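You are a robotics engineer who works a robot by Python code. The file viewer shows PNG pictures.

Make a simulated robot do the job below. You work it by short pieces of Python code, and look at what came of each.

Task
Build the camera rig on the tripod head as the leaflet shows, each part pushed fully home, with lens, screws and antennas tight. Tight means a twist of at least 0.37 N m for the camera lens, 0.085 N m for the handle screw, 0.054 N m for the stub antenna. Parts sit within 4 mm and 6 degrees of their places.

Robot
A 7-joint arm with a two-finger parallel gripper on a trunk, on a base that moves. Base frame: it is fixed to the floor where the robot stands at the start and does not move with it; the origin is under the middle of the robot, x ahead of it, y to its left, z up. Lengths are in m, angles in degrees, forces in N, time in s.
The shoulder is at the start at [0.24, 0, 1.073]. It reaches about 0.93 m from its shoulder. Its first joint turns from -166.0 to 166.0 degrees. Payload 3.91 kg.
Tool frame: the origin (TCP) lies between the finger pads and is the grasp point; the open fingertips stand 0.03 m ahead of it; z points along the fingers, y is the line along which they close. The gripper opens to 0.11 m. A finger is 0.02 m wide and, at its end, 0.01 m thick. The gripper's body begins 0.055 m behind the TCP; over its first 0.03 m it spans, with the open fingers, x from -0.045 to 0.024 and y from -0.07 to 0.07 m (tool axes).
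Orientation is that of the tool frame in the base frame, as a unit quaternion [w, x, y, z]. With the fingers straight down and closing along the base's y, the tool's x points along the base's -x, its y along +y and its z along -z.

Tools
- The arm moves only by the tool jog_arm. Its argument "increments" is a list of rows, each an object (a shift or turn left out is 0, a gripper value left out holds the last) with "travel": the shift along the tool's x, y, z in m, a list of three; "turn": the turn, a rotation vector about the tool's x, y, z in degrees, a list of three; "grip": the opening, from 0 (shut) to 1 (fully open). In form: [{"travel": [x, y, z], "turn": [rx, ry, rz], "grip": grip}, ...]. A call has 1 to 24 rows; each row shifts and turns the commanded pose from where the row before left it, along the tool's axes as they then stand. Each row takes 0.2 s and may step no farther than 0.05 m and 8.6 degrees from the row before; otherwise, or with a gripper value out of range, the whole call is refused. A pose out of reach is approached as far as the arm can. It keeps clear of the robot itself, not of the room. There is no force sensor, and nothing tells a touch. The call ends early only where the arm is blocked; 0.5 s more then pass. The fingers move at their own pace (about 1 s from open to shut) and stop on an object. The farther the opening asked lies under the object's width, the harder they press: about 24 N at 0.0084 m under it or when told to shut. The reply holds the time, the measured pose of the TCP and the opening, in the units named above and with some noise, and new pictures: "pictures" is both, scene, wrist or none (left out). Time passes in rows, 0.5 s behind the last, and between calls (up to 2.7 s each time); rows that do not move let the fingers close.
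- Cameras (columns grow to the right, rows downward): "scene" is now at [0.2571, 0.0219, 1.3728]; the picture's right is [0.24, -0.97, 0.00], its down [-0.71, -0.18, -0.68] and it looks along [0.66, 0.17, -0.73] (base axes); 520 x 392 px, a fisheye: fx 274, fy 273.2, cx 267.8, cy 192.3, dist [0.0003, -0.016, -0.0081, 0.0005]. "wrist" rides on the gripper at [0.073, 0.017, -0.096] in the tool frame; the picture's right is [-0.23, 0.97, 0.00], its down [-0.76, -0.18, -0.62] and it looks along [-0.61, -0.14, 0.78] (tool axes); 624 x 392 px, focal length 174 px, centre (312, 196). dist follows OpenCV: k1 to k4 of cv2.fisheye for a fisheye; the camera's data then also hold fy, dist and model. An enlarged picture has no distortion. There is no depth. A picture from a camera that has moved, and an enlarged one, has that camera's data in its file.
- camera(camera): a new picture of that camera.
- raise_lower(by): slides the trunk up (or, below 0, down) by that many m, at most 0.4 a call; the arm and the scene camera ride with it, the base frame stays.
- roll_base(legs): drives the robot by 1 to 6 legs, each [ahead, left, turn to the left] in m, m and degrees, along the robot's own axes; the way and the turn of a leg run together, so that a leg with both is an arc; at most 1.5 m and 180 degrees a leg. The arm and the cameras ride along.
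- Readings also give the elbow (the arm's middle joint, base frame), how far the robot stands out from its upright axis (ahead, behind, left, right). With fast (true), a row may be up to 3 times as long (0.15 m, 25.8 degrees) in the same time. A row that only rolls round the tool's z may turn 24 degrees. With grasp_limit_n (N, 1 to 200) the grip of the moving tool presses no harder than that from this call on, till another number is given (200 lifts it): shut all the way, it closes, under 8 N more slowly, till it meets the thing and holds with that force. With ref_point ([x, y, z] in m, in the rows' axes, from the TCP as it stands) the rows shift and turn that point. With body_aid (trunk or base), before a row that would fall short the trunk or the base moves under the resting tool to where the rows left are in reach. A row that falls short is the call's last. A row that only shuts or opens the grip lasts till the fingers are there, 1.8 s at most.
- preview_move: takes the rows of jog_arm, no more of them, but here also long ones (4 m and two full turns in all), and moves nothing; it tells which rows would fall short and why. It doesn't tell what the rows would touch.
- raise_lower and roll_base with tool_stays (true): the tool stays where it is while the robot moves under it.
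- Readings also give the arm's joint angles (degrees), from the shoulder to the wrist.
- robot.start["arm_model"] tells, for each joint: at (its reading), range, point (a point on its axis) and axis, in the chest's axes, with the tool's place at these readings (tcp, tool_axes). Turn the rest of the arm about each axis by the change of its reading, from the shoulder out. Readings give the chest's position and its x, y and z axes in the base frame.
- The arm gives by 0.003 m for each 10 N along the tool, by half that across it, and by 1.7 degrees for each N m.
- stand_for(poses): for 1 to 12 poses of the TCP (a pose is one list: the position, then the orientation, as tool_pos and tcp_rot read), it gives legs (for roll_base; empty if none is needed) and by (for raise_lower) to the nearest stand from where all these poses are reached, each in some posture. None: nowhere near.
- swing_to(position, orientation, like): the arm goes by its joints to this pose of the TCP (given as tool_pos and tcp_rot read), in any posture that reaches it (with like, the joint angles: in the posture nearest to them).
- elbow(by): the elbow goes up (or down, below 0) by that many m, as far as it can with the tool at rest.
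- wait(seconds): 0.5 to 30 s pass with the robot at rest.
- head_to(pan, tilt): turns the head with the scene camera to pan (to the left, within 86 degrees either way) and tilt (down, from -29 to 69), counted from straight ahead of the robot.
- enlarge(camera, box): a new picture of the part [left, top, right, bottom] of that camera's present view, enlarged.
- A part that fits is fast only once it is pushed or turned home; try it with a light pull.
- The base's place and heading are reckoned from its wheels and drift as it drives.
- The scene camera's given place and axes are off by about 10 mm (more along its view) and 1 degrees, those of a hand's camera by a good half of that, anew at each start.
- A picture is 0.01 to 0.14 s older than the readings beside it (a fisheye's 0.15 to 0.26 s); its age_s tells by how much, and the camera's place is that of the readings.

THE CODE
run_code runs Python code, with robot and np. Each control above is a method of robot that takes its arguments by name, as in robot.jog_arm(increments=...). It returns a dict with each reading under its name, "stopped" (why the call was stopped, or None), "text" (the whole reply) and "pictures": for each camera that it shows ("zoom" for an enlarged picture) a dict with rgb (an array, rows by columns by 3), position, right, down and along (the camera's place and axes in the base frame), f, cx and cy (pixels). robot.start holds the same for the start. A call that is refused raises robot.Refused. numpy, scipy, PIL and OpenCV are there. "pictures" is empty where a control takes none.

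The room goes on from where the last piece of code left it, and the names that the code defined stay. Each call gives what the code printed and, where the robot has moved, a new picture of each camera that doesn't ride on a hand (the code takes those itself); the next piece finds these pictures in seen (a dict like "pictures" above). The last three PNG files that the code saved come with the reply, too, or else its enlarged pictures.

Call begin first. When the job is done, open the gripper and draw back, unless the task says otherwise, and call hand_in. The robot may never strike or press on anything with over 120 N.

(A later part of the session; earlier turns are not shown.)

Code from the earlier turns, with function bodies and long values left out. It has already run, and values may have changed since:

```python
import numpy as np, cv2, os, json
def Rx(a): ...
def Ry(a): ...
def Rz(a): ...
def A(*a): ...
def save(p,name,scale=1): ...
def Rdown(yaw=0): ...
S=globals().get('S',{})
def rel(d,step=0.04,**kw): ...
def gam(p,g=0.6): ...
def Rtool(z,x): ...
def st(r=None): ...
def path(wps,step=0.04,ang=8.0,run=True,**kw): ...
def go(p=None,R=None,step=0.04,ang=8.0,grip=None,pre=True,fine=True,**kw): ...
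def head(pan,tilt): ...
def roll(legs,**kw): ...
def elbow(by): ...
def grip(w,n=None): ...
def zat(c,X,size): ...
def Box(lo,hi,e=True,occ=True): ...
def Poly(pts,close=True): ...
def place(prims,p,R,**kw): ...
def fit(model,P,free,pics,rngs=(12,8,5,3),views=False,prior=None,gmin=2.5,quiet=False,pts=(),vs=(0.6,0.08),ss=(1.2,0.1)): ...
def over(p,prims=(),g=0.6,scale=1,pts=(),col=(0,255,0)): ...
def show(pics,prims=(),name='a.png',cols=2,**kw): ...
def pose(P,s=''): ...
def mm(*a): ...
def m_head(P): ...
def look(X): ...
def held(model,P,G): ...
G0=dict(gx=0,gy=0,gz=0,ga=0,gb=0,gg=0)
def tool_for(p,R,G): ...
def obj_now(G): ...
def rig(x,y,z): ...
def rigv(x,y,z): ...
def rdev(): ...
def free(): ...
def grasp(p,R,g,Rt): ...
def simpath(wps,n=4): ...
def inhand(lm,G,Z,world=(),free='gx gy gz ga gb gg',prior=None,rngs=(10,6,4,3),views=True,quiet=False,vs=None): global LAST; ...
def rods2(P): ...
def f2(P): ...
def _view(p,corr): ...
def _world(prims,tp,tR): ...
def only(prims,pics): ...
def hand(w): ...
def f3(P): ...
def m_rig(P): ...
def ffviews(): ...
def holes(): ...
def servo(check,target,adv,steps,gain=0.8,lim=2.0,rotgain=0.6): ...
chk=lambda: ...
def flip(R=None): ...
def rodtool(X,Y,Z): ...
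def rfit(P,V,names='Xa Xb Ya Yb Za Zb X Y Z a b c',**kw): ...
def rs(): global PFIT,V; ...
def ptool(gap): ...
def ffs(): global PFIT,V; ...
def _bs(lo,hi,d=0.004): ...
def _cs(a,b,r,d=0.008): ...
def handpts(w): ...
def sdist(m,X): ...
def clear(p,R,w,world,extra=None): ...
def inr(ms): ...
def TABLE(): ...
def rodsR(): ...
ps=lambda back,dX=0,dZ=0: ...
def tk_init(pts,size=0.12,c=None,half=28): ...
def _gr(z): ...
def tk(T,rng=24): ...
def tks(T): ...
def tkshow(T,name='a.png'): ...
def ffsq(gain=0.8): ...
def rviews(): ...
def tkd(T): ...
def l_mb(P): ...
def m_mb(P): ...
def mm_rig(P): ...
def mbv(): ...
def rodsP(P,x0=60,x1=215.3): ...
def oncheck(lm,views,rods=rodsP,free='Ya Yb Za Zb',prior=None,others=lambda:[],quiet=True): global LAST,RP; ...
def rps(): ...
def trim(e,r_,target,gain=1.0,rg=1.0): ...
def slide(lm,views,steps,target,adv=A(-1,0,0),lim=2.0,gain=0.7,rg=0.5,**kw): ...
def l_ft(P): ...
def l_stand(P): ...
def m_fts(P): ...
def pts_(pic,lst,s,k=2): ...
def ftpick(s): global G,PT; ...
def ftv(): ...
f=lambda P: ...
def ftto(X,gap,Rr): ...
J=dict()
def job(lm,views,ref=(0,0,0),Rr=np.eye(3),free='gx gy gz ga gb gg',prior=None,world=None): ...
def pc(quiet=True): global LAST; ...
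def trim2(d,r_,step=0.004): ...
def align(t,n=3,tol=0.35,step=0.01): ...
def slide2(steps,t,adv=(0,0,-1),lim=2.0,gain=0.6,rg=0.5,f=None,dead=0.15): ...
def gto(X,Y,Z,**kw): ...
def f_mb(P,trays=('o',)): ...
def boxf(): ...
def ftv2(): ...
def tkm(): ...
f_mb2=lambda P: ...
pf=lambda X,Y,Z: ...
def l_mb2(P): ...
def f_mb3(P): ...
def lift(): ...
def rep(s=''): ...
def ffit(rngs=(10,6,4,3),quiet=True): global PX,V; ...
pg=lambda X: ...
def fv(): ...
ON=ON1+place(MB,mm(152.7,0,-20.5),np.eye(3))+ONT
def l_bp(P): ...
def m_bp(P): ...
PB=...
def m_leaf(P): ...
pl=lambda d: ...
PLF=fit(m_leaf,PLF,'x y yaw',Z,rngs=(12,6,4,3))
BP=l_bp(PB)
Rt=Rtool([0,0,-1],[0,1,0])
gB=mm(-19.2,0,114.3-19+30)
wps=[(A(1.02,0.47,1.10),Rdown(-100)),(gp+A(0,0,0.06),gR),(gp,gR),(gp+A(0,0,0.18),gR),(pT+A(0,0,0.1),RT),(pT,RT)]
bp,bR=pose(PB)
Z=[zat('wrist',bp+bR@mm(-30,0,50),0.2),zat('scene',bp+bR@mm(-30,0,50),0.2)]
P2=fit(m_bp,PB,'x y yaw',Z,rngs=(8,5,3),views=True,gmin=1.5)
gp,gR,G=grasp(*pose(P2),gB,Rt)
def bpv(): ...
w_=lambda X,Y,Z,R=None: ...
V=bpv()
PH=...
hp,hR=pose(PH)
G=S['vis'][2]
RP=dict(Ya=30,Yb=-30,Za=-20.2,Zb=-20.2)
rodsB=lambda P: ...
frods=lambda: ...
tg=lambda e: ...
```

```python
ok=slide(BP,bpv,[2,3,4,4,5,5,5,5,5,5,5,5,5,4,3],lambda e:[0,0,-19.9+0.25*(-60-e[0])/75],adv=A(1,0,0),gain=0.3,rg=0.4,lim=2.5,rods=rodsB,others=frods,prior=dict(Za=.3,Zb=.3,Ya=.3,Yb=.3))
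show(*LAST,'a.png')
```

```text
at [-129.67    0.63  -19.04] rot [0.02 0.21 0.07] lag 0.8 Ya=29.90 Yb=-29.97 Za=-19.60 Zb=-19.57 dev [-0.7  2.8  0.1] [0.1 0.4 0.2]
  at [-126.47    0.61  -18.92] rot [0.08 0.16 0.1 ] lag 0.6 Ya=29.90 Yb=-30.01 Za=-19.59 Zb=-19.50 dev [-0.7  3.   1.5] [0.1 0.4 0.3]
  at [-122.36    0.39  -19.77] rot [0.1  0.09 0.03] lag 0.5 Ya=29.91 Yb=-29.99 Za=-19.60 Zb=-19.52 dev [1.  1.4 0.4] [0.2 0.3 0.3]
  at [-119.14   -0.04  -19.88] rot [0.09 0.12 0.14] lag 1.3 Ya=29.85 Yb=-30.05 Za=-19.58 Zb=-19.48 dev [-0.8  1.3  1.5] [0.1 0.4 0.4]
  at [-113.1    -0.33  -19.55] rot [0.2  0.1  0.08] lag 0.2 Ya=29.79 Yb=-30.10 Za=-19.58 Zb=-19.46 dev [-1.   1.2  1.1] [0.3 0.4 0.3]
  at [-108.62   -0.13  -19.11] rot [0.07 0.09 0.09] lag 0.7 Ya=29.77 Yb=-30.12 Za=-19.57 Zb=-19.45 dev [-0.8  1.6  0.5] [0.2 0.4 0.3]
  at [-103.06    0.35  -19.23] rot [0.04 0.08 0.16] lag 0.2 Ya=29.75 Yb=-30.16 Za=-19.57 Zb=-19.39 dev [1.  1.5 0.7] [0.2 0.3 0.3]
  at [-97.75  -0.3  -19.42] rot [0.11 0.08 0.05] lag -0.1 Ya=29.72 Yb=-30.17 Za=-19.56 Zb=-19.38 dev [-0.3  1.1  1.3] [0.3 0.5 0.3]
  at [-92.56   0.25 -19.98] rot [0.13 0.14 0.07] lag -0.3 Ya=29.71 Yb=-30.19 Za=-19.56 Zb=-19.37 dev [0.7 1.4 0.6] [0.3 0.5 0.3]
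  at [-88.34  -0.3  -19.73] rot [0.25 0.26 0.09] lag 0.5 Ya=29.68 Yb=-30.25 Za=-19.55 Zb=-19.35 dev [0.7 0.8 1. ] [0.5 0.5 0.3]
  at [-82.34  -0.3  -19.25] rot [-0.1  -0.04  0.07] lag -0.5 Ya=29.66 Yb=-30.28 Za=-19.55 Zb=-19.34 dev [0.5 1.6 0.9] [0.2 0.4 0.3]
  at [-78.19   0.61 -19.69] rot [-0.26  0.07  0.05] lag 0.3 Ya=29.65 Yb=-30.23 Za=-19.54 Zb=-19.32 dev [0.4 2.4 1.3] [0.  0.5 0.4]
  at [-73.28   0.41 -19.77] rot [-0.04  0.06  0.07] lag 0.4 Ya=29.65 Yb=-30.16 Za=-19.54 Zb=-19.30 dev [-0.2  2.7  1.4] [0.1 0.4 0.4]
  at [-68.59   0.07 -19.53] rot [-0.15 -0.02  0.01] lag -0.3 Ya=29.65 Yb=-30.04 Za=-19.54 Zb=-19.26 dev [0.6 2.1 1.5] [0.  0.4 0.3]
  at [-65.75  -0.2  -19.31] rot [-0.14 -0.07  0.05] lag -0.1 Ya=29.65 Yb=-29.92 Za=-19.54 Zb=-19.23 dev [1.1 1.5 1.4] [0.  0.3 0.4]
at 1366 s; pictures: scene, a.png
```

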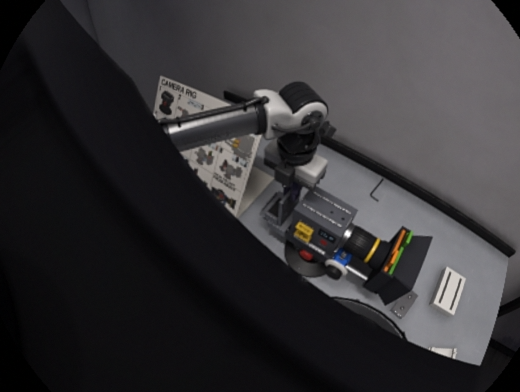

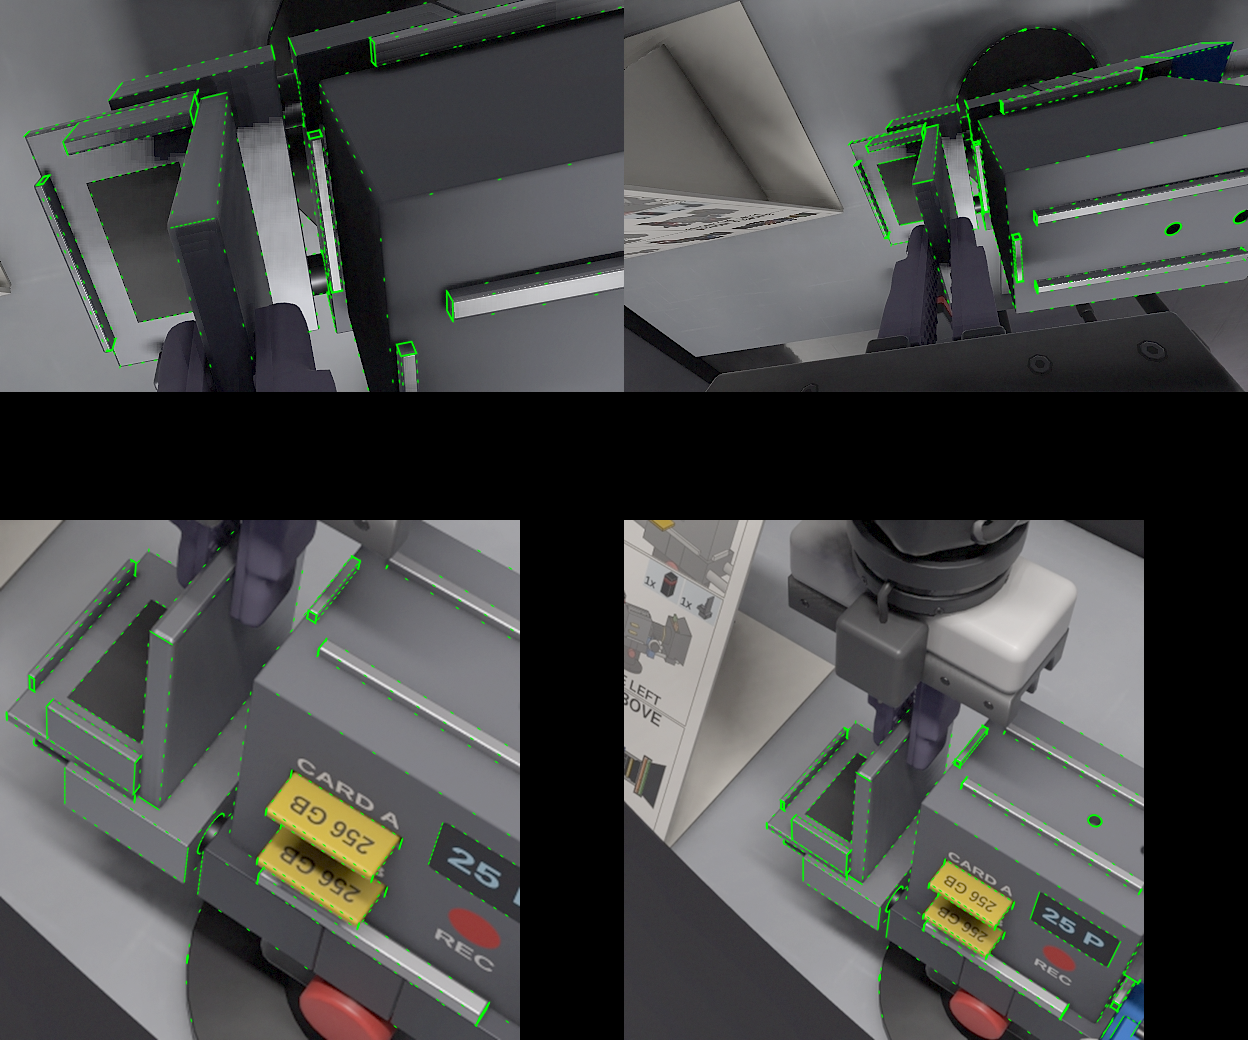

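```python
def bpc(): return oncheck(BP,bpv,rods=rodsB,others=frods,free='gx gy gz ga gb')
for s in [2,1.5,1,1,1,0.7,0.7,0.7,0.7]:
    rel(rigv(s,0.1,0.1));e,r_=bpc();dv,dr=rdev();print(e,r_,'dev',dv.round(1),dr.round(2))
    if e[0]>-60.8 and r_[1]>0.3: break
T=tk_init(dict(cam=rig(-40,-38,85),base=rig(-40,-45,2),wall=rig(-80,-39,94),blk=rig(-65,-45,-30),shelf=rig(-135,-41,-3)),size=0.2,half=14)
print(grip(0.016),tks(T));free();rel([0,0,0.04],step=0.01);print(tks(T))
def f_bp(P): return m_head(P)+place(rodsB(P)+frods()+ON+place(BP,mm(P['X'],P['Y'],P['Z']),Rz(P['c'])@Ry(P['b'])@Rx(P['a'])),*pose(P))
PY=dict(PH,X=-60,Y=0,Z=-20.3,a=0,b=0,c=0,Ya=30,Yb=-30,Za=-19.7,Zb=-19.7)
def bfit():
    global PY,V
    V=[zat('wrist',rig(-90,0,20),0.2),zat('wrist',rig(-50,0,40),0.3),zat('scene',rig(-90,0,30),0.2)]
    PY=fit(f_bp,PY,'x y z yaw X Y Z a b c',V,rngs=(8,5,3),views=True,prior=dict(x=1,y=1,z=.5,yaw=.2),gmin=1.5)
bfit();show(V,f_bp(PY),'a.png')
```

```text
[-63.91   0.29 -19.83] [0.   0.06 0.1 ] dev [-0.4  1.4  1.3] [0.08 0.35 0.34]
[-62.35   0.11 -19.6 ] [0.02 0.09 0.04] dev [0.6 1.9 0.8] [0.16 0.37 0.36]
[-61.25  -0.01 -19.85] [0.06 0.18 0.03] dev [1.  1.2 1. ] [0.26 0.38 0.35]
[-60.09   0.53 -19.83] [-0.07  0.01  0.07] dev [0.4 2.7 0.6] [0.04 0.38 0.25]
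[-59.9    0.52 -19.62] [-0.17  0.2   0.08] dev [0.5 2.7 1.4] [-0.06  0.57  0.37]
[-59.9    0.59 -19.49] [-0.25  0.32  0.06] dev [0.3 2.4 1.4] [-0.16  0.65  0.36]
0.0158 cam(-0.13,-0.07) base(-0.14,-0.06) wall(-1.57,1.07) blk(-0.20,0.26) shelf(-0.27,0.66)
cam(-1.43,2.30) base(-0.53,2.18) wall(-1.76,4.00) blk(-0.45,2.24) shelf(-0.20,2.97)
fit n 3316 med 0.45 inl 0.88 | x=814.90(0.49) y=326.62(0.49) z=868.56(0.38) yaw=-86.76(0.08) X=-60.16(0.15) Y=0.58(0.16) Z=-20.55(0.31) a=0.07(0.14) b=0.15(0.12) c=-0.09(0.11)
   ('s', 46, 964) [ 0.27 -0.51  0.43 -0.    0.   -0.03]
   ('v', 964) [ 0.15  0.31 -0.15 -0.06  0.02 -0.  ]
at 1373 s; pictures: scene, a.png
```

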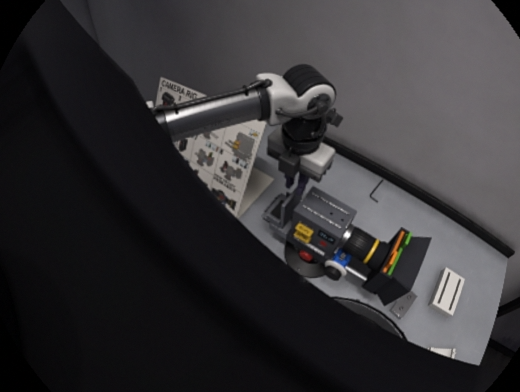

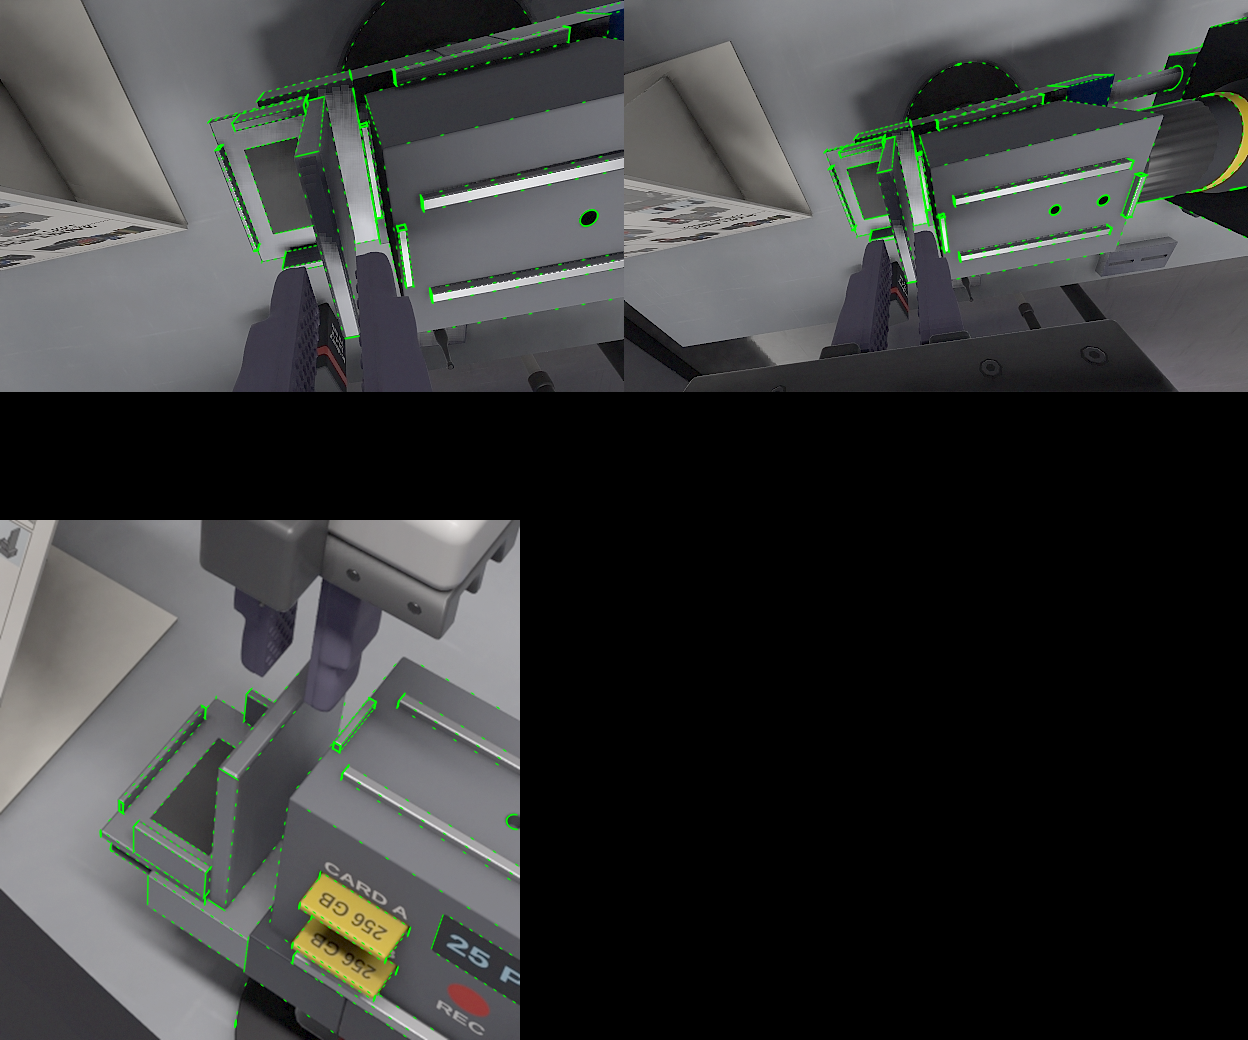

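```python
PH.update({k:PY[k] for k in('x','y','z','yaw')});hp,hR=pose(PH)
ONB=place(BP,mm(-60.1,0.3,-20.5),np.eye(3));ON=ON+ONB
W0={'head':m_head(PH),'on':inr(ON),'rods':inr(rodsR()),'leaf':m_leaf(PLF)}
Rq=hR@Ry(-5)@Rtool([0,0,-1],[-1,0,0]);cq=Rq@mm(-10.5,0,22);pq=lambda X,Z=-4:rig(X,0,Z)-cq
for X,Z in[(-142,120),(-142,60),(-142,-4),(-136,-4)]: print(X,Z,clear(pq(X,Z),Rq,0,W0))
grip(0.0,200);rel([0,0,0.03])
wps=[(pq(-142,140),Rq),(pq(-142,30),Rq),(pq(-142),Rq)];print(path(wps,run=False));simpath(wps,n=1)
```

```text
-142 120 {}
-142 60 {}
-142 -4 {'finger/on': 5.5, 'finger/rods': 15.5}
-136 -4 {'finger/on': -0.5, 'finger/rods': 13.7}
every row is in reach
[-109.   99.   81.  120. -107.  -92.   74.] 0.0 [0.45 0.54 1.21]
[-109.   91.   94.  122.  -94.  -85.   74.] 0.0 [0.45 0.55 1.15]
[-108.   89.   98.  121.  -90.  -82.   74.] 0.0 [0.45 0.55 1.13]
at 1375 s; pictures: scene
```

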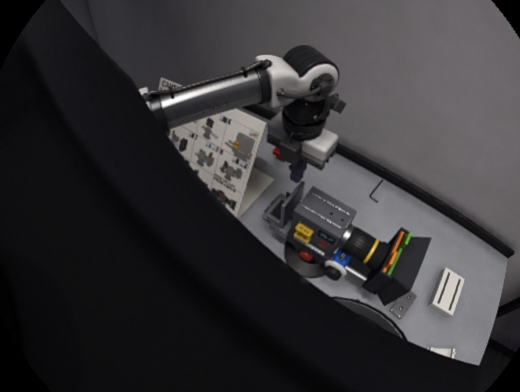

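```python
path(wps[:2],step=0.03);go(pq(-141),Rq,step=0.01);head(30,50)
T=tk_init(dict(cam=rig(-40,-38,85),base=rig(-40,-45,2),wall=rig(-80,-39,94),blk=rig(-65,-45,-30),shelf=rig(-135,-41,-3)),size=0.2,half=14)
def tkm(ref='base'):
    t=tk(T);return ' '.join('%s %s'%(k,(v-t[ref]).round(2)) for k,v in t.items() if k!=ref)
S['contact']=True
for s in [2,1.5,1,1,1,1,1,1,1]:
    rel(rigv(s,0,0));dv,dr=rdev();print(dv.round(1),dr.round(2),tkm())
    if dv[0]<-2.6: break
rel(rigv(-8,0,0),step=0.008);free();print(tkm());tkshow(T);rel(rigv(0,0,140),step=0.03)
```

```text
[-0.9 -0.5  0.3] [0.07 0.07 0.07] cam [1.37 0.42] wall [-0.01 -0.01] blk [-0.01 -0.01] shelf [0.02 0.  ]
[-1.  -1.2  0.4] [-0.02  0.15 -0.07] cam [1.08 0.28] wall [-0.01  0.01] blk [-0.02 -0.01] shelf [0.01 0.04]
[-0.2 -0.5  0. ] [ 0.08  0.09 -0.01] cam [-1.12 -0.66] wall [-0.02  0.02] blk [-0.03  0.  ] shelf [0.   0.03]
[-0.9 -0.9 -0. ] [0.05 0.16 0.07] cam [1.76 0.57] wall [0. 0.] blk [-0.02  0.  ] shelf [0.01 0.04]
[-1.7 -1.7 -0.2] [0.04 0.17 0.1 ] cam [1.08 0.27] wall [0.   0.01] blk [-0.01 -0.01] shelf [0.05 0.07]
[-1.8 -2.3  0.5] [0.02 0.13 0.09] cam [-0.44 -0.35] wall [0.1  0.11] blk [0.05 0.05] shelf [0.02 0.14]
[-3.3 -2.9 -0.9] [ 0.08  0.18 -0.3 ] cam [3.08 1.14] wall [0.23 0.25] blk [0.07 0.13] shelf [0.05 0.11]
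cam [1.65 0.55] wall [-0.04  0.14] blk [0.01 0.15] shelf [0.09 0.24]
at 1390 s; pictures: scene, a.png
```

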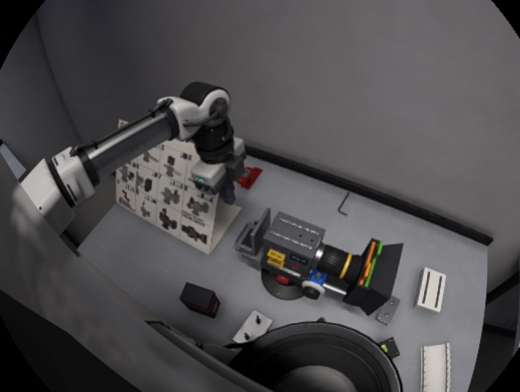

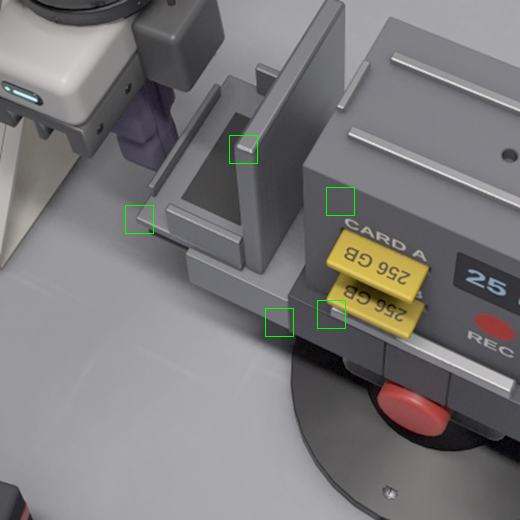

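```python
go(S['p']+A(0,0,0.06),Rdown(-87));grip(0.1);roll([[-0.22,0.08,0]]);st();print(S['r']['robot x, y, heading'])
look(A(.68,.45,.8));go(A(0.62,0.52,0.96));st()
zs=zat('scene',A(.62,.475,.80),0.18);w1=zat('wrist',A(.62,.475,.80),0.22);save(gam(zs,.5),'a.png',2);save(gam(w1,.5),'b.png',2)
```

```text
None []
base [0.0747, 0.2709, 0.4]
t 1395.4 p [0.5898 0.5581 1.0835] z [-0.002 -0.    -1.   ] y [ 0.998  0.055 -0.002] w 0.1002 j [-110  109   78  120 -112  -91   75] elb [0.23 0.6  1.27] 
[0.0747, 0.2709, 0.4]
t 1399.6 p [0.62   0.5201 0.9605] z [-0.004 -0.001 -1.   ] y [ 0.998  0.056 -0.004] w 0.1002 j [-102  102   93  126  -98  -81   64] elb [0.28 0.62 1.22]
at 1400 s; pictures: scene, a.png, b.png
```

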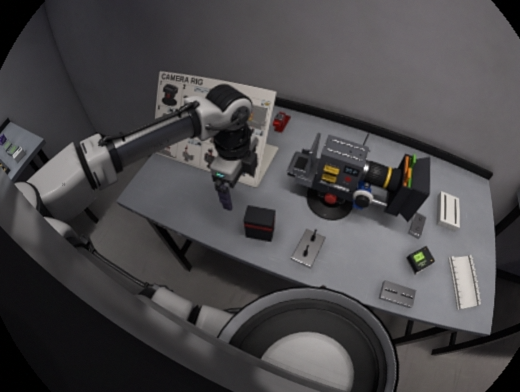

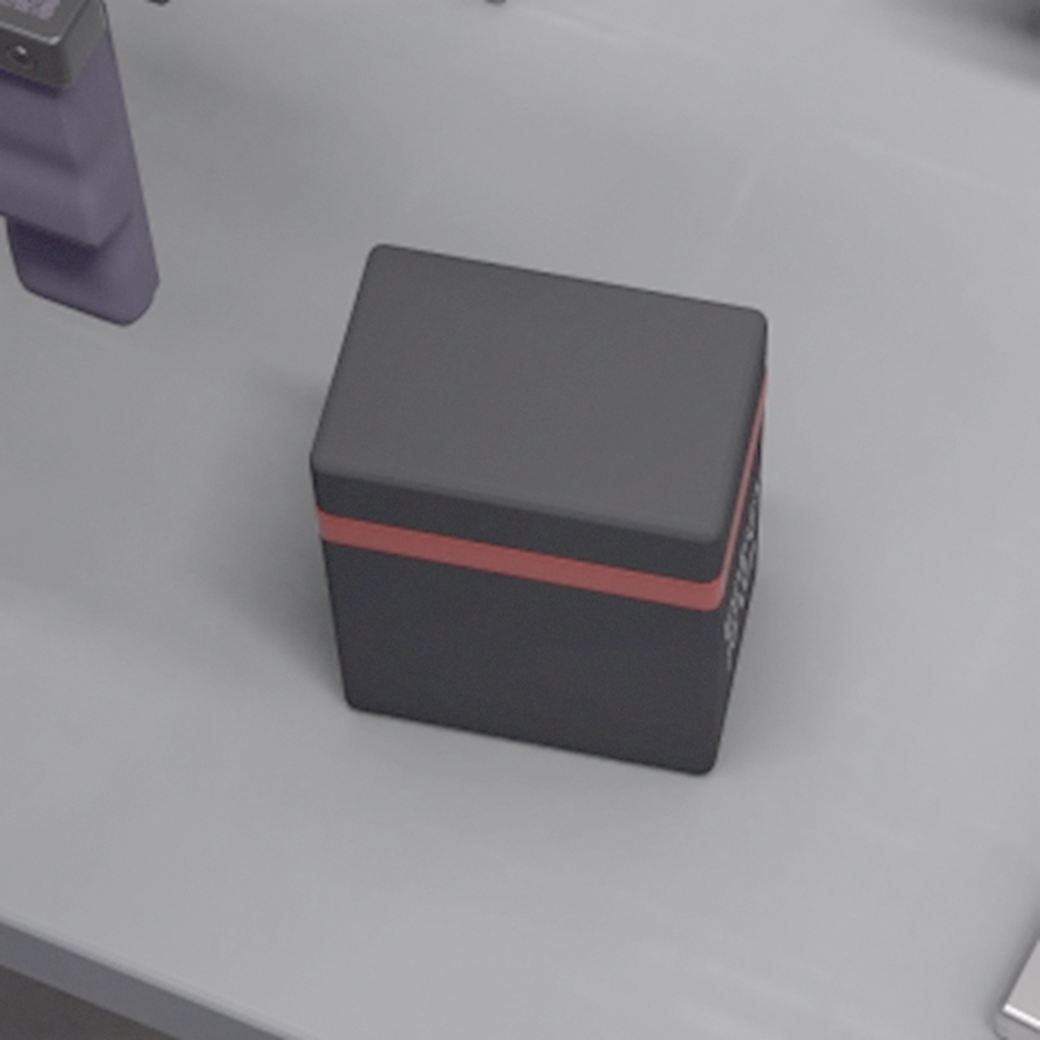

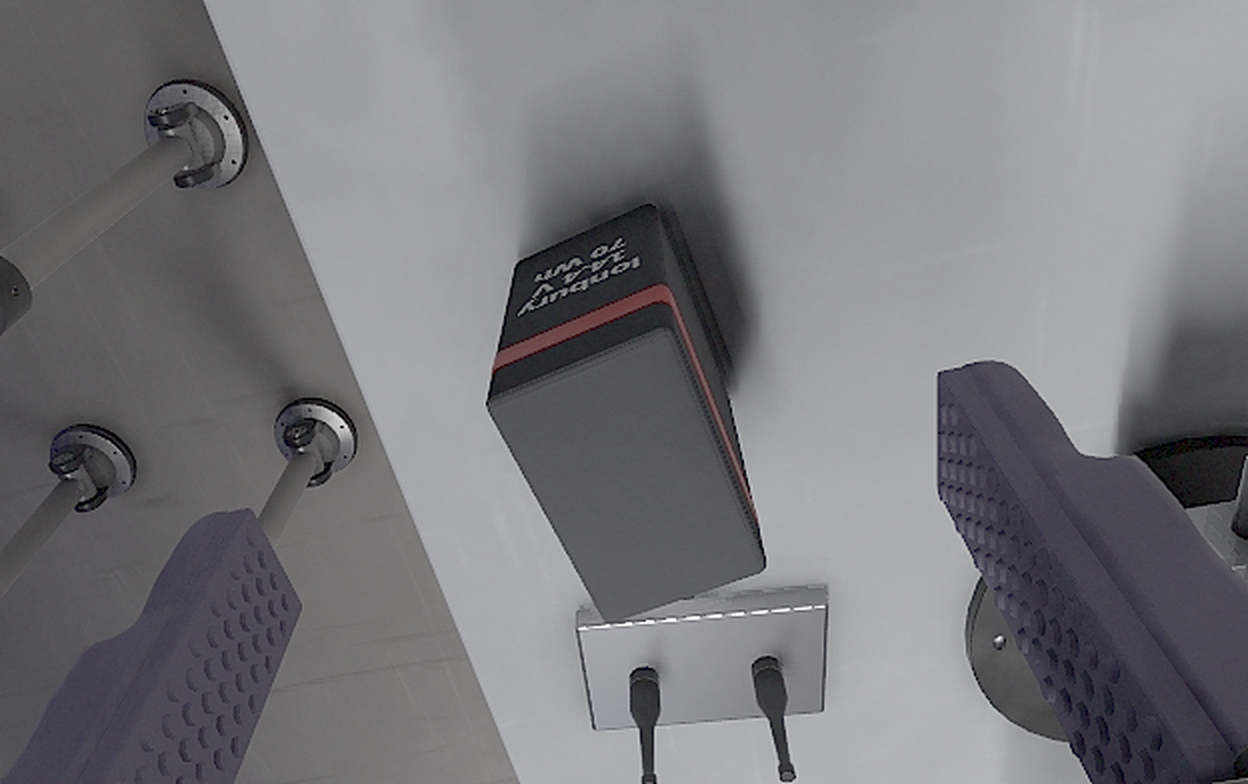

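```python
open('models2.py','a').write('''
def l_bat(P):
    T,W=P['T']/2,P['W']/2;m=[Box(mm(-T,-W,0),mm(T,W,P['H']))]
    for z in(P['s0'],P['s1']): m+=Poly([mm(-T-.1,-W-.1,z),mm(T+.1,-W-.1,z),mm(T+.1,W+.1,z),mm(-T-.1,W+.1,z)])
    return m
def m_bat(P): return place(l_bat(P),*pose(P))
''');exec(open('models2.py').read())
PA=dict(x=620,y=475,z=749.5,yaw=15,T=48,W=75,H=92,s0=66,s1=75)
pts=pts_(zs,[('T/2,W/2,H',372,241),('T/2,-W/2,H',769,311),('-T/2,-W/2,H',722,541),('-T/2,W/2,H',309,462),('-T/2,W/2,0',346,708),('-T/2,-W/2,0',713,776),('-T/2,W/2,s1',316,511),('-T/2,W/2,s0',321,540)],'')+pts_(w1,[('-T/2,W/2,H',485,403),('T/2,W/2,H',672,326),('T/2,-W/2,H',768,570),('-T/2,-W/2,H',606,625),('T/2,W/2,0',657,203)],'')
PA=fit(m_bat,PA,'x y yaw T W H s0 s1',[],pts=pts,views=True)
go(A(0.66,0.50,0.95),Rdown(-150));w2=zat('wrist',A(.62,.475,.80),0.2);zs2=zat('scene',A(.62,.475,.80),0.18)
PA=fit(m_bat,PA,'x y yaw T W H s0 s1',[zs,w1,w2,zs2],rngs=(6,4,3),views=True);st();show([w1,w2,zs2],m_bat(PA),'a.png',g=.45)
```

```text
fit n 26 med 0.31 inl 0.96 | x=621.37(0.66) y=469.72(0.76) yaw=14.24(0.27) T=46.94(0.46) W=73.02(0.37) H=96.77(0.83) s0=68.73(1.32) s1=79.69(1.29)
  pts [ 1.1 -0.   0.8 -0.2 -0.9 -0.8 -0.1  1.1 -0.4 -0.6  0.1  0.4 -0.1  0.  -0.4  0.1  0.1 -0.  -0.   0.3  0.3  0.3  0.6 -0.3 -1.3 -0.5]
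   ('s', 49, 981) [ 0.16 -0.12  0.02 -0.   -0.01 -0.02]
   ('v', 981) [-0.04  0.03 -0.    0.01  0.01  0.01]
fit n 461 med 0.27 inl 0.96 | x=621.23(0.46) y=469.97(0.46) yaw=14.32(0.20) T=46.29(0.29) W=72.97(0.20) H=98.63(0.54) s0=70.22(0.55) s1=80.18(0.54)
   ('s', 49, 981) [ 0.35  0.13  0.31  0.01 -0.04 -0.01]
   ('s', 49, 983) [ 0.33  0.17  0.3   0.01 -0.04 -0.  ]
   ('v', 981) [-0.32 -0.29  0.1  -0.01  0.02 -0.  ]
   ('v', 983) [ 0.15  0.22 -0.2   0.01 -0.01  0.  ]
t 1402.4 p [0.6596 0.5001 0.9492] z [ 0.001  0.    -1.   ] y [ 0.5   -0.866 -0.   ] w 0.1002 j [-94  98  94 122 -95 -83 123] elb [0.32 0.63 1.2 ]
at 1402 s; pictures: scene, a.png
```

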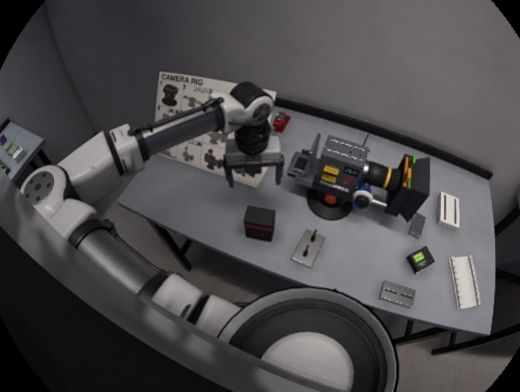

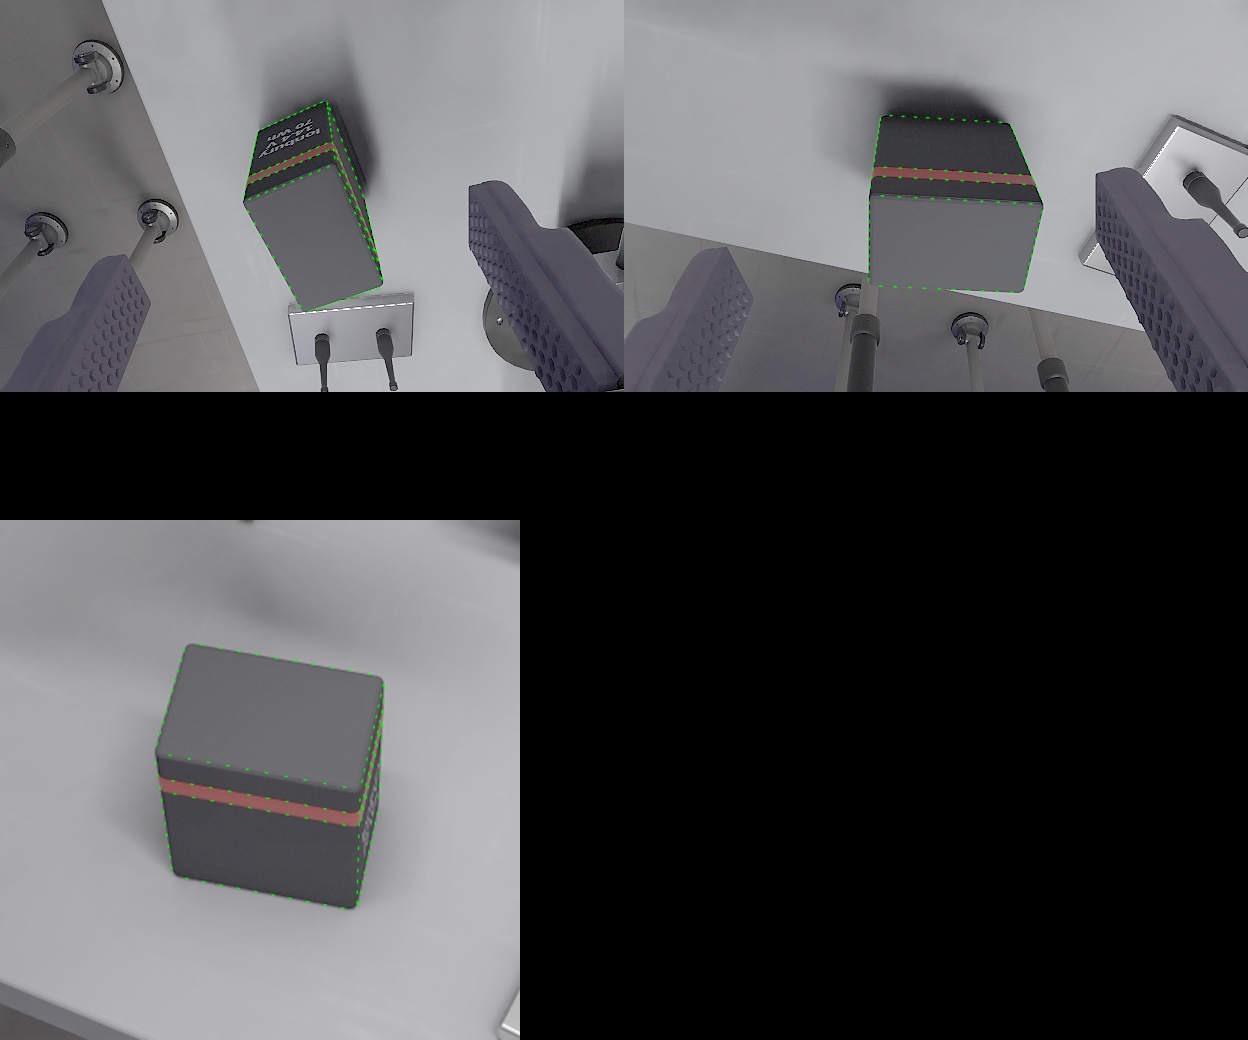

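```python
BAT=l_bat(PA);Rt=Rtool([0,0,-1],[1,0,0])
gp,gR,G=grasp(*pose(PA),mm(0,0,92),Rt);go(gp+A(0,0,0.06),gR);go(gp,gR,step=0.02);st()
print(grip(0.081,200),grip(0.0,5),grip(0.0,200))
rel([0,0,0.04],step=0.01)
def bav():
    c,R=obj_now(G);return [zat('wrist',c+R@mm(20,0,60),0.18),zat('scene',c+R@mm(0,0,50),0.18)]
G,tp,tR=inhand(BAT,G,bav(),prior=dict(ga=.6,gg=.6,gb=1.5));show(*LAST,'a.png',g=.45)
```

```text
t 1405.3 p [0.6212 0.4702 0.8417] z [ 0.001 -0.    -1.   ] y [ 0.25  -0.968  0.001] w 0.1002 j [-96  91 107 129 -80 -76 132] elb [0.31 0.63 1.14] 
0.0811 0.0741 0.074
fit n 147 med 0.3 inl 0.97 | gx=0.21(0.29) gy=-0.12(0.20) gz=1.05(0.48) ga=0.18(0.25) gb=0.01(0.31) gg=-0.21(0.31)
   ('s', 49, 987) [ 0.39  0.62  1.    0.02 -0.02  0.  ]
   ('v', 987) [-0.06 -0.1  -0.16  0.01 -0.01  0.  ]
part (array([-154.73, -184.8 ,  -80.79]), array([  0.15,   0.02, 101.12]))
at 1410 s; pictures: scene, a.png
```

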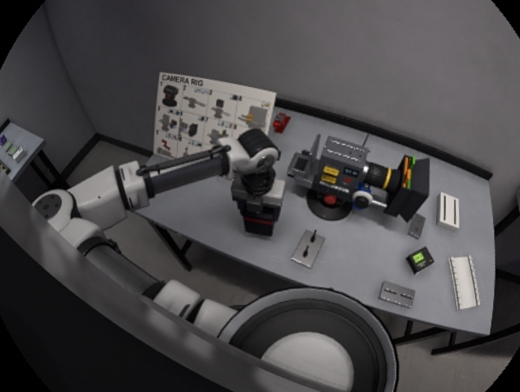

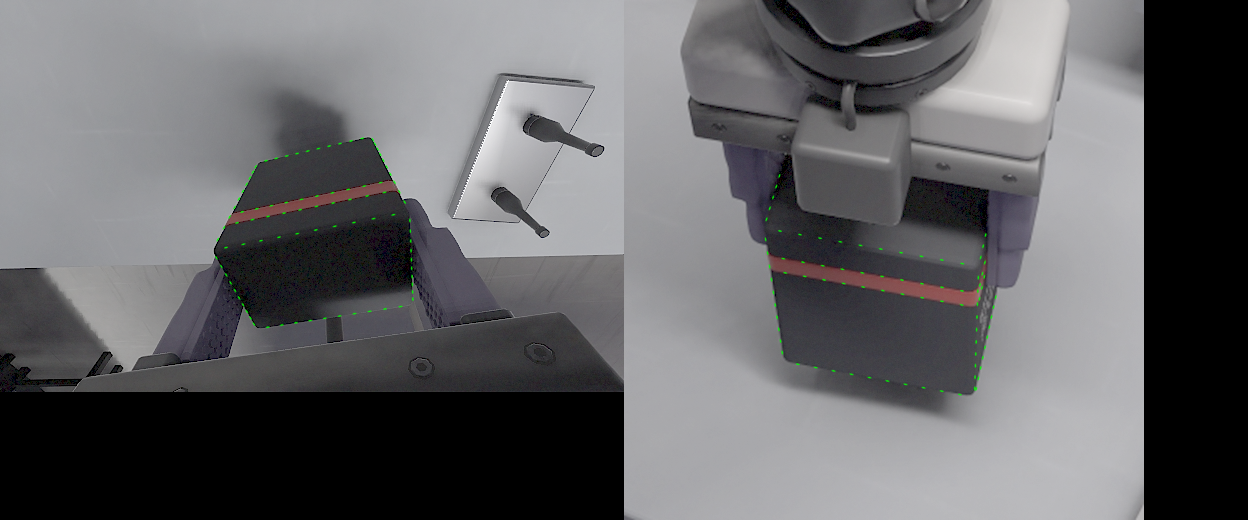

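```python
def bav():
    return [zat('wrist',rig(-130,0,20),0.15),zat('wrist',rig(-110,0,40),0.3),zat('scene',rig(-110,-20,20),0.13),zat('scene',rig(-60,0,50),0.28)]
job(BAT,bav,Rr=Rz(180))
w_=lambda X,Y,Z:tool_for(rig(X,Y,Z),hR@J['Rr'],G)
path([(S['p']+A(0,0,0.16),None),w_(-125,-120,105),w_(-120,0,105)],step=0.025);st();look(rig(-90,0,20))
V=[zat('wrist',rig(-110,0,20),0.25),zat('scene',rig(-60,0,50),0.28),zat('scene',rig(100,0,50),0.28)]
PH=fit(lambda P:m_rig(P)+held(BAT,P,G),dict(PH,**G0),'x y z yaw',V,rngs=(20,12,8,4,3),prior=dict(z=.7,yaw=.3),views=True,gmin=1.5);hp,hR=pose(PH)
gto(-116,0.3,50,step=0.015);gto(-113,0.3,27,step=0.01);print(pc(False));G=S['vis'][2];show(*LAST,'a.png',g=.45)
```

```text
t 1414.9 p [0.8108 0.4467 1.0668] z [ 0.  0. -1.] y [0.999 0.052 0.   ] w 0.074 j [ -68  106   86   95 -106  -93   60] elb [0.48 0.58 1.25] 
fit n 3465 med 0.39 inl 0.89 | x=815.38(0.62) y=326.36(0.59) z=868.14(0.48) yaw=-86.81(0.09)
   ('s', 50, 988) [ 0.14 -0.19  0.64 -0.03  0.03 -0.  ]
   ('v', 988) [-0.04  0.05  0.15  0.04  0.03 -0.  ]
fit n 2979 med 0.43 inl 0.87 | gx=0.06(0.15) gy=0.06(0.14) gz=-0.02(0.29) ga=0.02(0.22) gb=-0.14(0.18) gg=-0.07(0.19)
   ('s', 50, 992) [ 0.46 -0.49  0.32 -0.01  0.01  0.03]
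   ('v', 992) [-0.06 -0.71  0.06  0.03 -0.01 -0.05]
(array([-112.21,    0.39,   27.  ]), array([ 0.03, -0.04,  0.2 ]))
at 1421 s; pictures: scene, a.png
```

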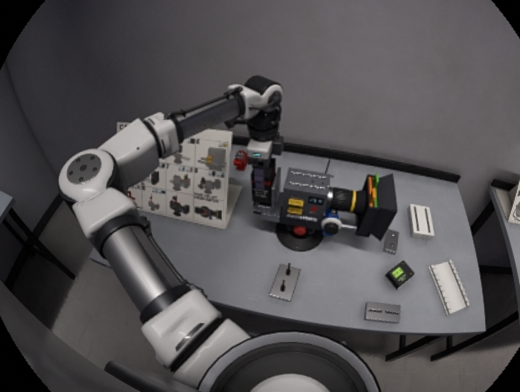

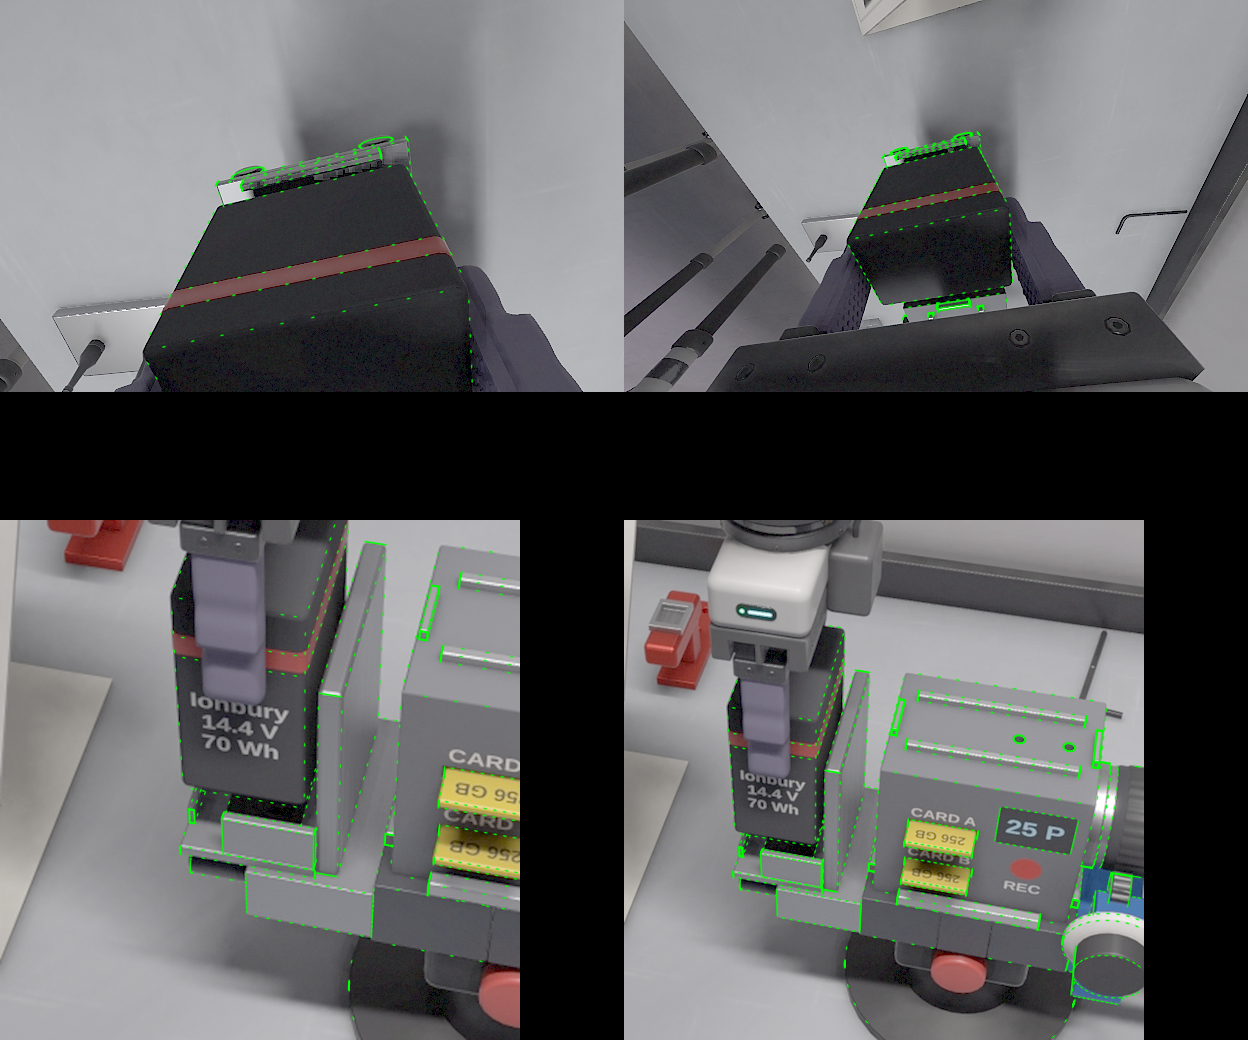

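```python
T=tk_init(dict(base=rig(-40,-45,2),card=rig(-30,-52,60),blk=rig(-108,-45,-31),shelf=rig(-135,-41,-8),rod=rig(-135,-34,-24)),size=0.2,half=10)
align(A(-108.8,0.3,23.5),n=2)
t=A(-108.6,0.3,0)
ok=slide2([2,2,2,2,3,3,2,2,2,2,1.5],t,f=tkm,lim=2.0)
show(*LAST,'a.png',g=.45)
```

```text
at [-112.2     0.4    27.04] rot [ 0.03 -0.04  0.24]
  at [-109.23    1.31   22.4 ] rot [ 0.07  0.03 -0.22]
  at [-109.02    0.07   23.44] rot [ 0.18  0.04 -0.18]
  at [-109.07    0.37   21.12] rot [-0.    0.07  0.24] lag -0.3 dev [ 0.2  0.3 -1.5] [-0.   0.1  0.3] card [0.02 0.01] blk [0.   0.02] shelf [0.02 0.01] rod [0. 0.]
  at [-108.69   -0.23   18.03] rot [-0.2  -0.16  0.14] lag -1.4 dev [-0.5  0.4 -1.2] [ 0.  -0.1  0.4] card [-0.06  0.2 ] blk [ 0.18 -0.14] shelf [0.3  0.01] rod [ 0.3  -0.02]
  at [-109.59    0.06   17.16] rot [-0.01 -0.02  0.25] lag -0.2 dev [-0.6  0.1 -0.5] [-0.  -0.1  0.4] card [-0.04  0.23] blk [ 0.19 -0.17] shelf [0.33 0.02] rod [ 0.32 -0.01]
  at [-109.12    0.74   15.45] rot [ 0.02  0.08 -0.18] lag 0.1 dev [-1.8 -0.1 -1. ] [-0.1 -0.   0. ] card [-0.05  0.23] blk [ 0.21 -0.16] shelf [0.32 0.01] rod [ 0.31 -0.01]
  at [-109.09    0.84   11.72] rot [-0.02  0.06 -0.24] lag -0.7 dev [-1.5  1.  -1.1] [-0.  -0.1 -0.1] card [-0.05  0.22] blk [ 0.22 -0.15] shelf [0.33 0.  ] rod [ 0.31 -0.02]
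  at [-108.18    0.48    8.81] rot [-0.05  0.06  0.21] lag -0.6 dev [-1.2  1.1 -0.7] [-0.  -0.1  0.2] card [-0.06  0.23] blk [ 0.21 -0.15] shelf [0.32 0.02] rod [ 0.31 -0.01]
  at [-108.27    0.86    6.99] rot [-0.18  0.07  0.27] lag -0.4 dev [ 0.1  0.7 -0.7] [-0.1 -0.1  0.4] card [-0.04  0.22] blk [ 0.19 -0.18] shelf [0.32 0.  ] rod [ 0.3  -0.03]
  at [-108.11   -0.      5.55] rot [ 0.02 -0.01 -0.26] lag 0.2 dev [-0.4  0.1 -0.2] [-0.1 -0.1  0.1] card [-0.04  0.23] blk [ 0.22 -0.12] shelf [0.33 0.03] rod [0.32 0.  ]
  at [-108.12    0.2     3.15] rot [-0.1 -0.1 -0.3] lag -0.2 dev [-0.4  1.1 -0.4] [-0.2 -0.2 -0.2] card [-0.04  0.22] blk [ 0.21 -0.12] shelf [0.32 0.04] rod [0.31 0.01]
  at [-108.54   -0.41    1.28] rot [-0.09  0.01  0.2 ] lag -0.1 dev [-0.1  0.2 -0.1] [-0.1 -0.2  0.2] card [-0.06  0.21] blk [0.06 0.15] shelf [0.27 0.39] rod [0.24 0.26]
  at [-108.71   -0.42   -0.39] rot [-0.21  0.    0.13] lag -0.3 dev [-0.7 -0.4 -0.9] [-0.2 -0.1  0.3] card [-0.04  0.22] blk [0.07 0.21] shelf [0.26 0.44] rod [0.23 0.3 ]
at 1430 s; pictures: scene, a.png
```

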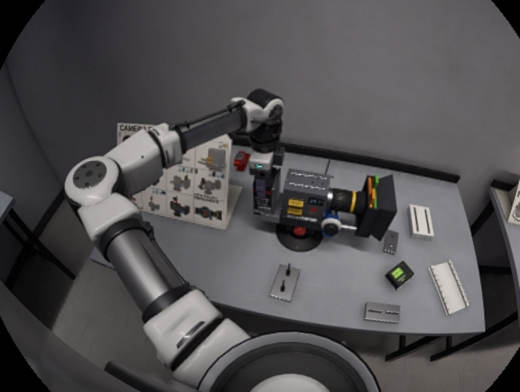

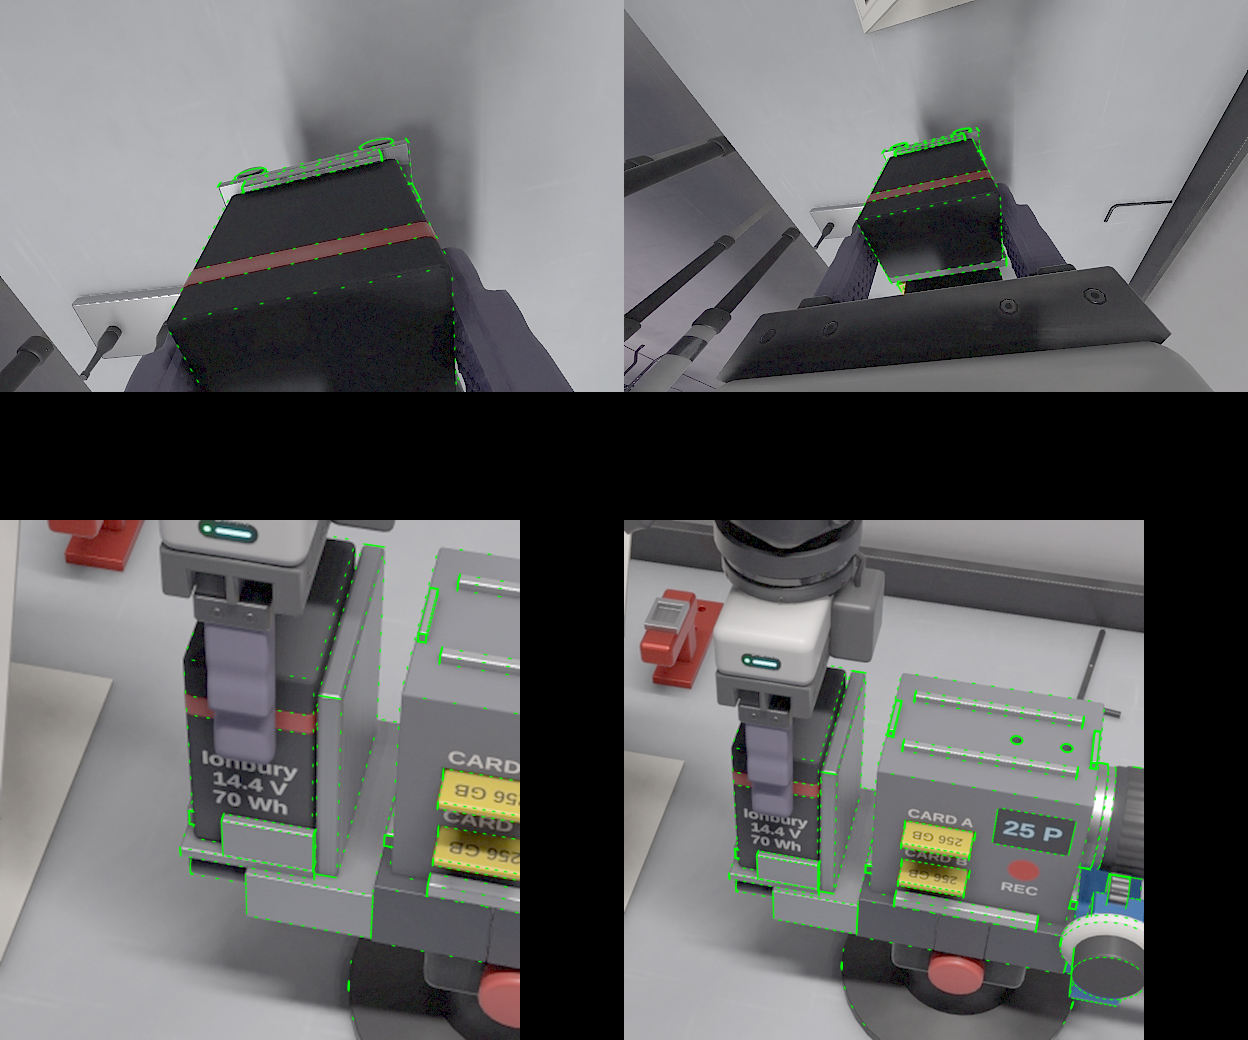

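```python
T=tk_init(dict(base=rig(-40,-45,2),blk=rig(-108,-45,-31),shelf=rig(-135,-41,-8),bat=rig(-108,-37,38)),size=0.2,half=12)
for i in range(9):
    rel(rigv(0,0.05,-0.7));e,r_=pc();dv,dr=rdev();print(e,r_,'dev',dv.round(1),dr.round(1),tkm())
    if dv[2]>2.8: break
tkshow(T)
```

```text
[-108.55   -0.1    -1.01] [-0.15 -0.12  0.12] dev [-0.8  0.1 -0.3] [-0.2 -0.2  0.2] blk [-0.01  0.01] shelf [-0.02 -0.01] bat [0.15 0.28]
[-108.57   -0.04   -1.07] [-0.14 -0.12  0.12] dev [-0.8  0.2  0.4] [-0.2 -0.2  0.2] blk [-0.01 -0.01] shelf [ 0.01 -0.01] bat [0.16 0.29]
[-108.51   -0.08   -1.09] [-0.12 -0.13  0.11] dev [-0.9  0.1  1. ] [-0.2 -0.2  0.2] blk [0.01 0.  ] shelf [ 0.01 -0.02] bat [0.17 0.31]
[-108.55    0.     -1.09] [-0.1  -0.12  0.1 ] dev [-0.8 -0.   1.7] [-0.2 -0.2  0.2] blk [ 0.   -0.01] shelf [ 0.   -0.01] bat [0.16 0.3 ]
[-108.57    0.     -1.09] [-0.09 -0.12  0.12] dev [-0.9 -0.   2.4] [-0.2 -0.2  0.2] blk [0.02 0.01] shelf [0.02 0.02] bat [0.2  0.36]
[-108.57    0.04   -1.09] [-0.08 -0.1   0.1 ] dev [-0.9 -0.1  3.1] [-0.1 -0.2  0.2] blk [0.01 0.02] shelf [0.02 0.02] bat [0.2  0.37]
at 1434 s; pictures: scene, a.png
```

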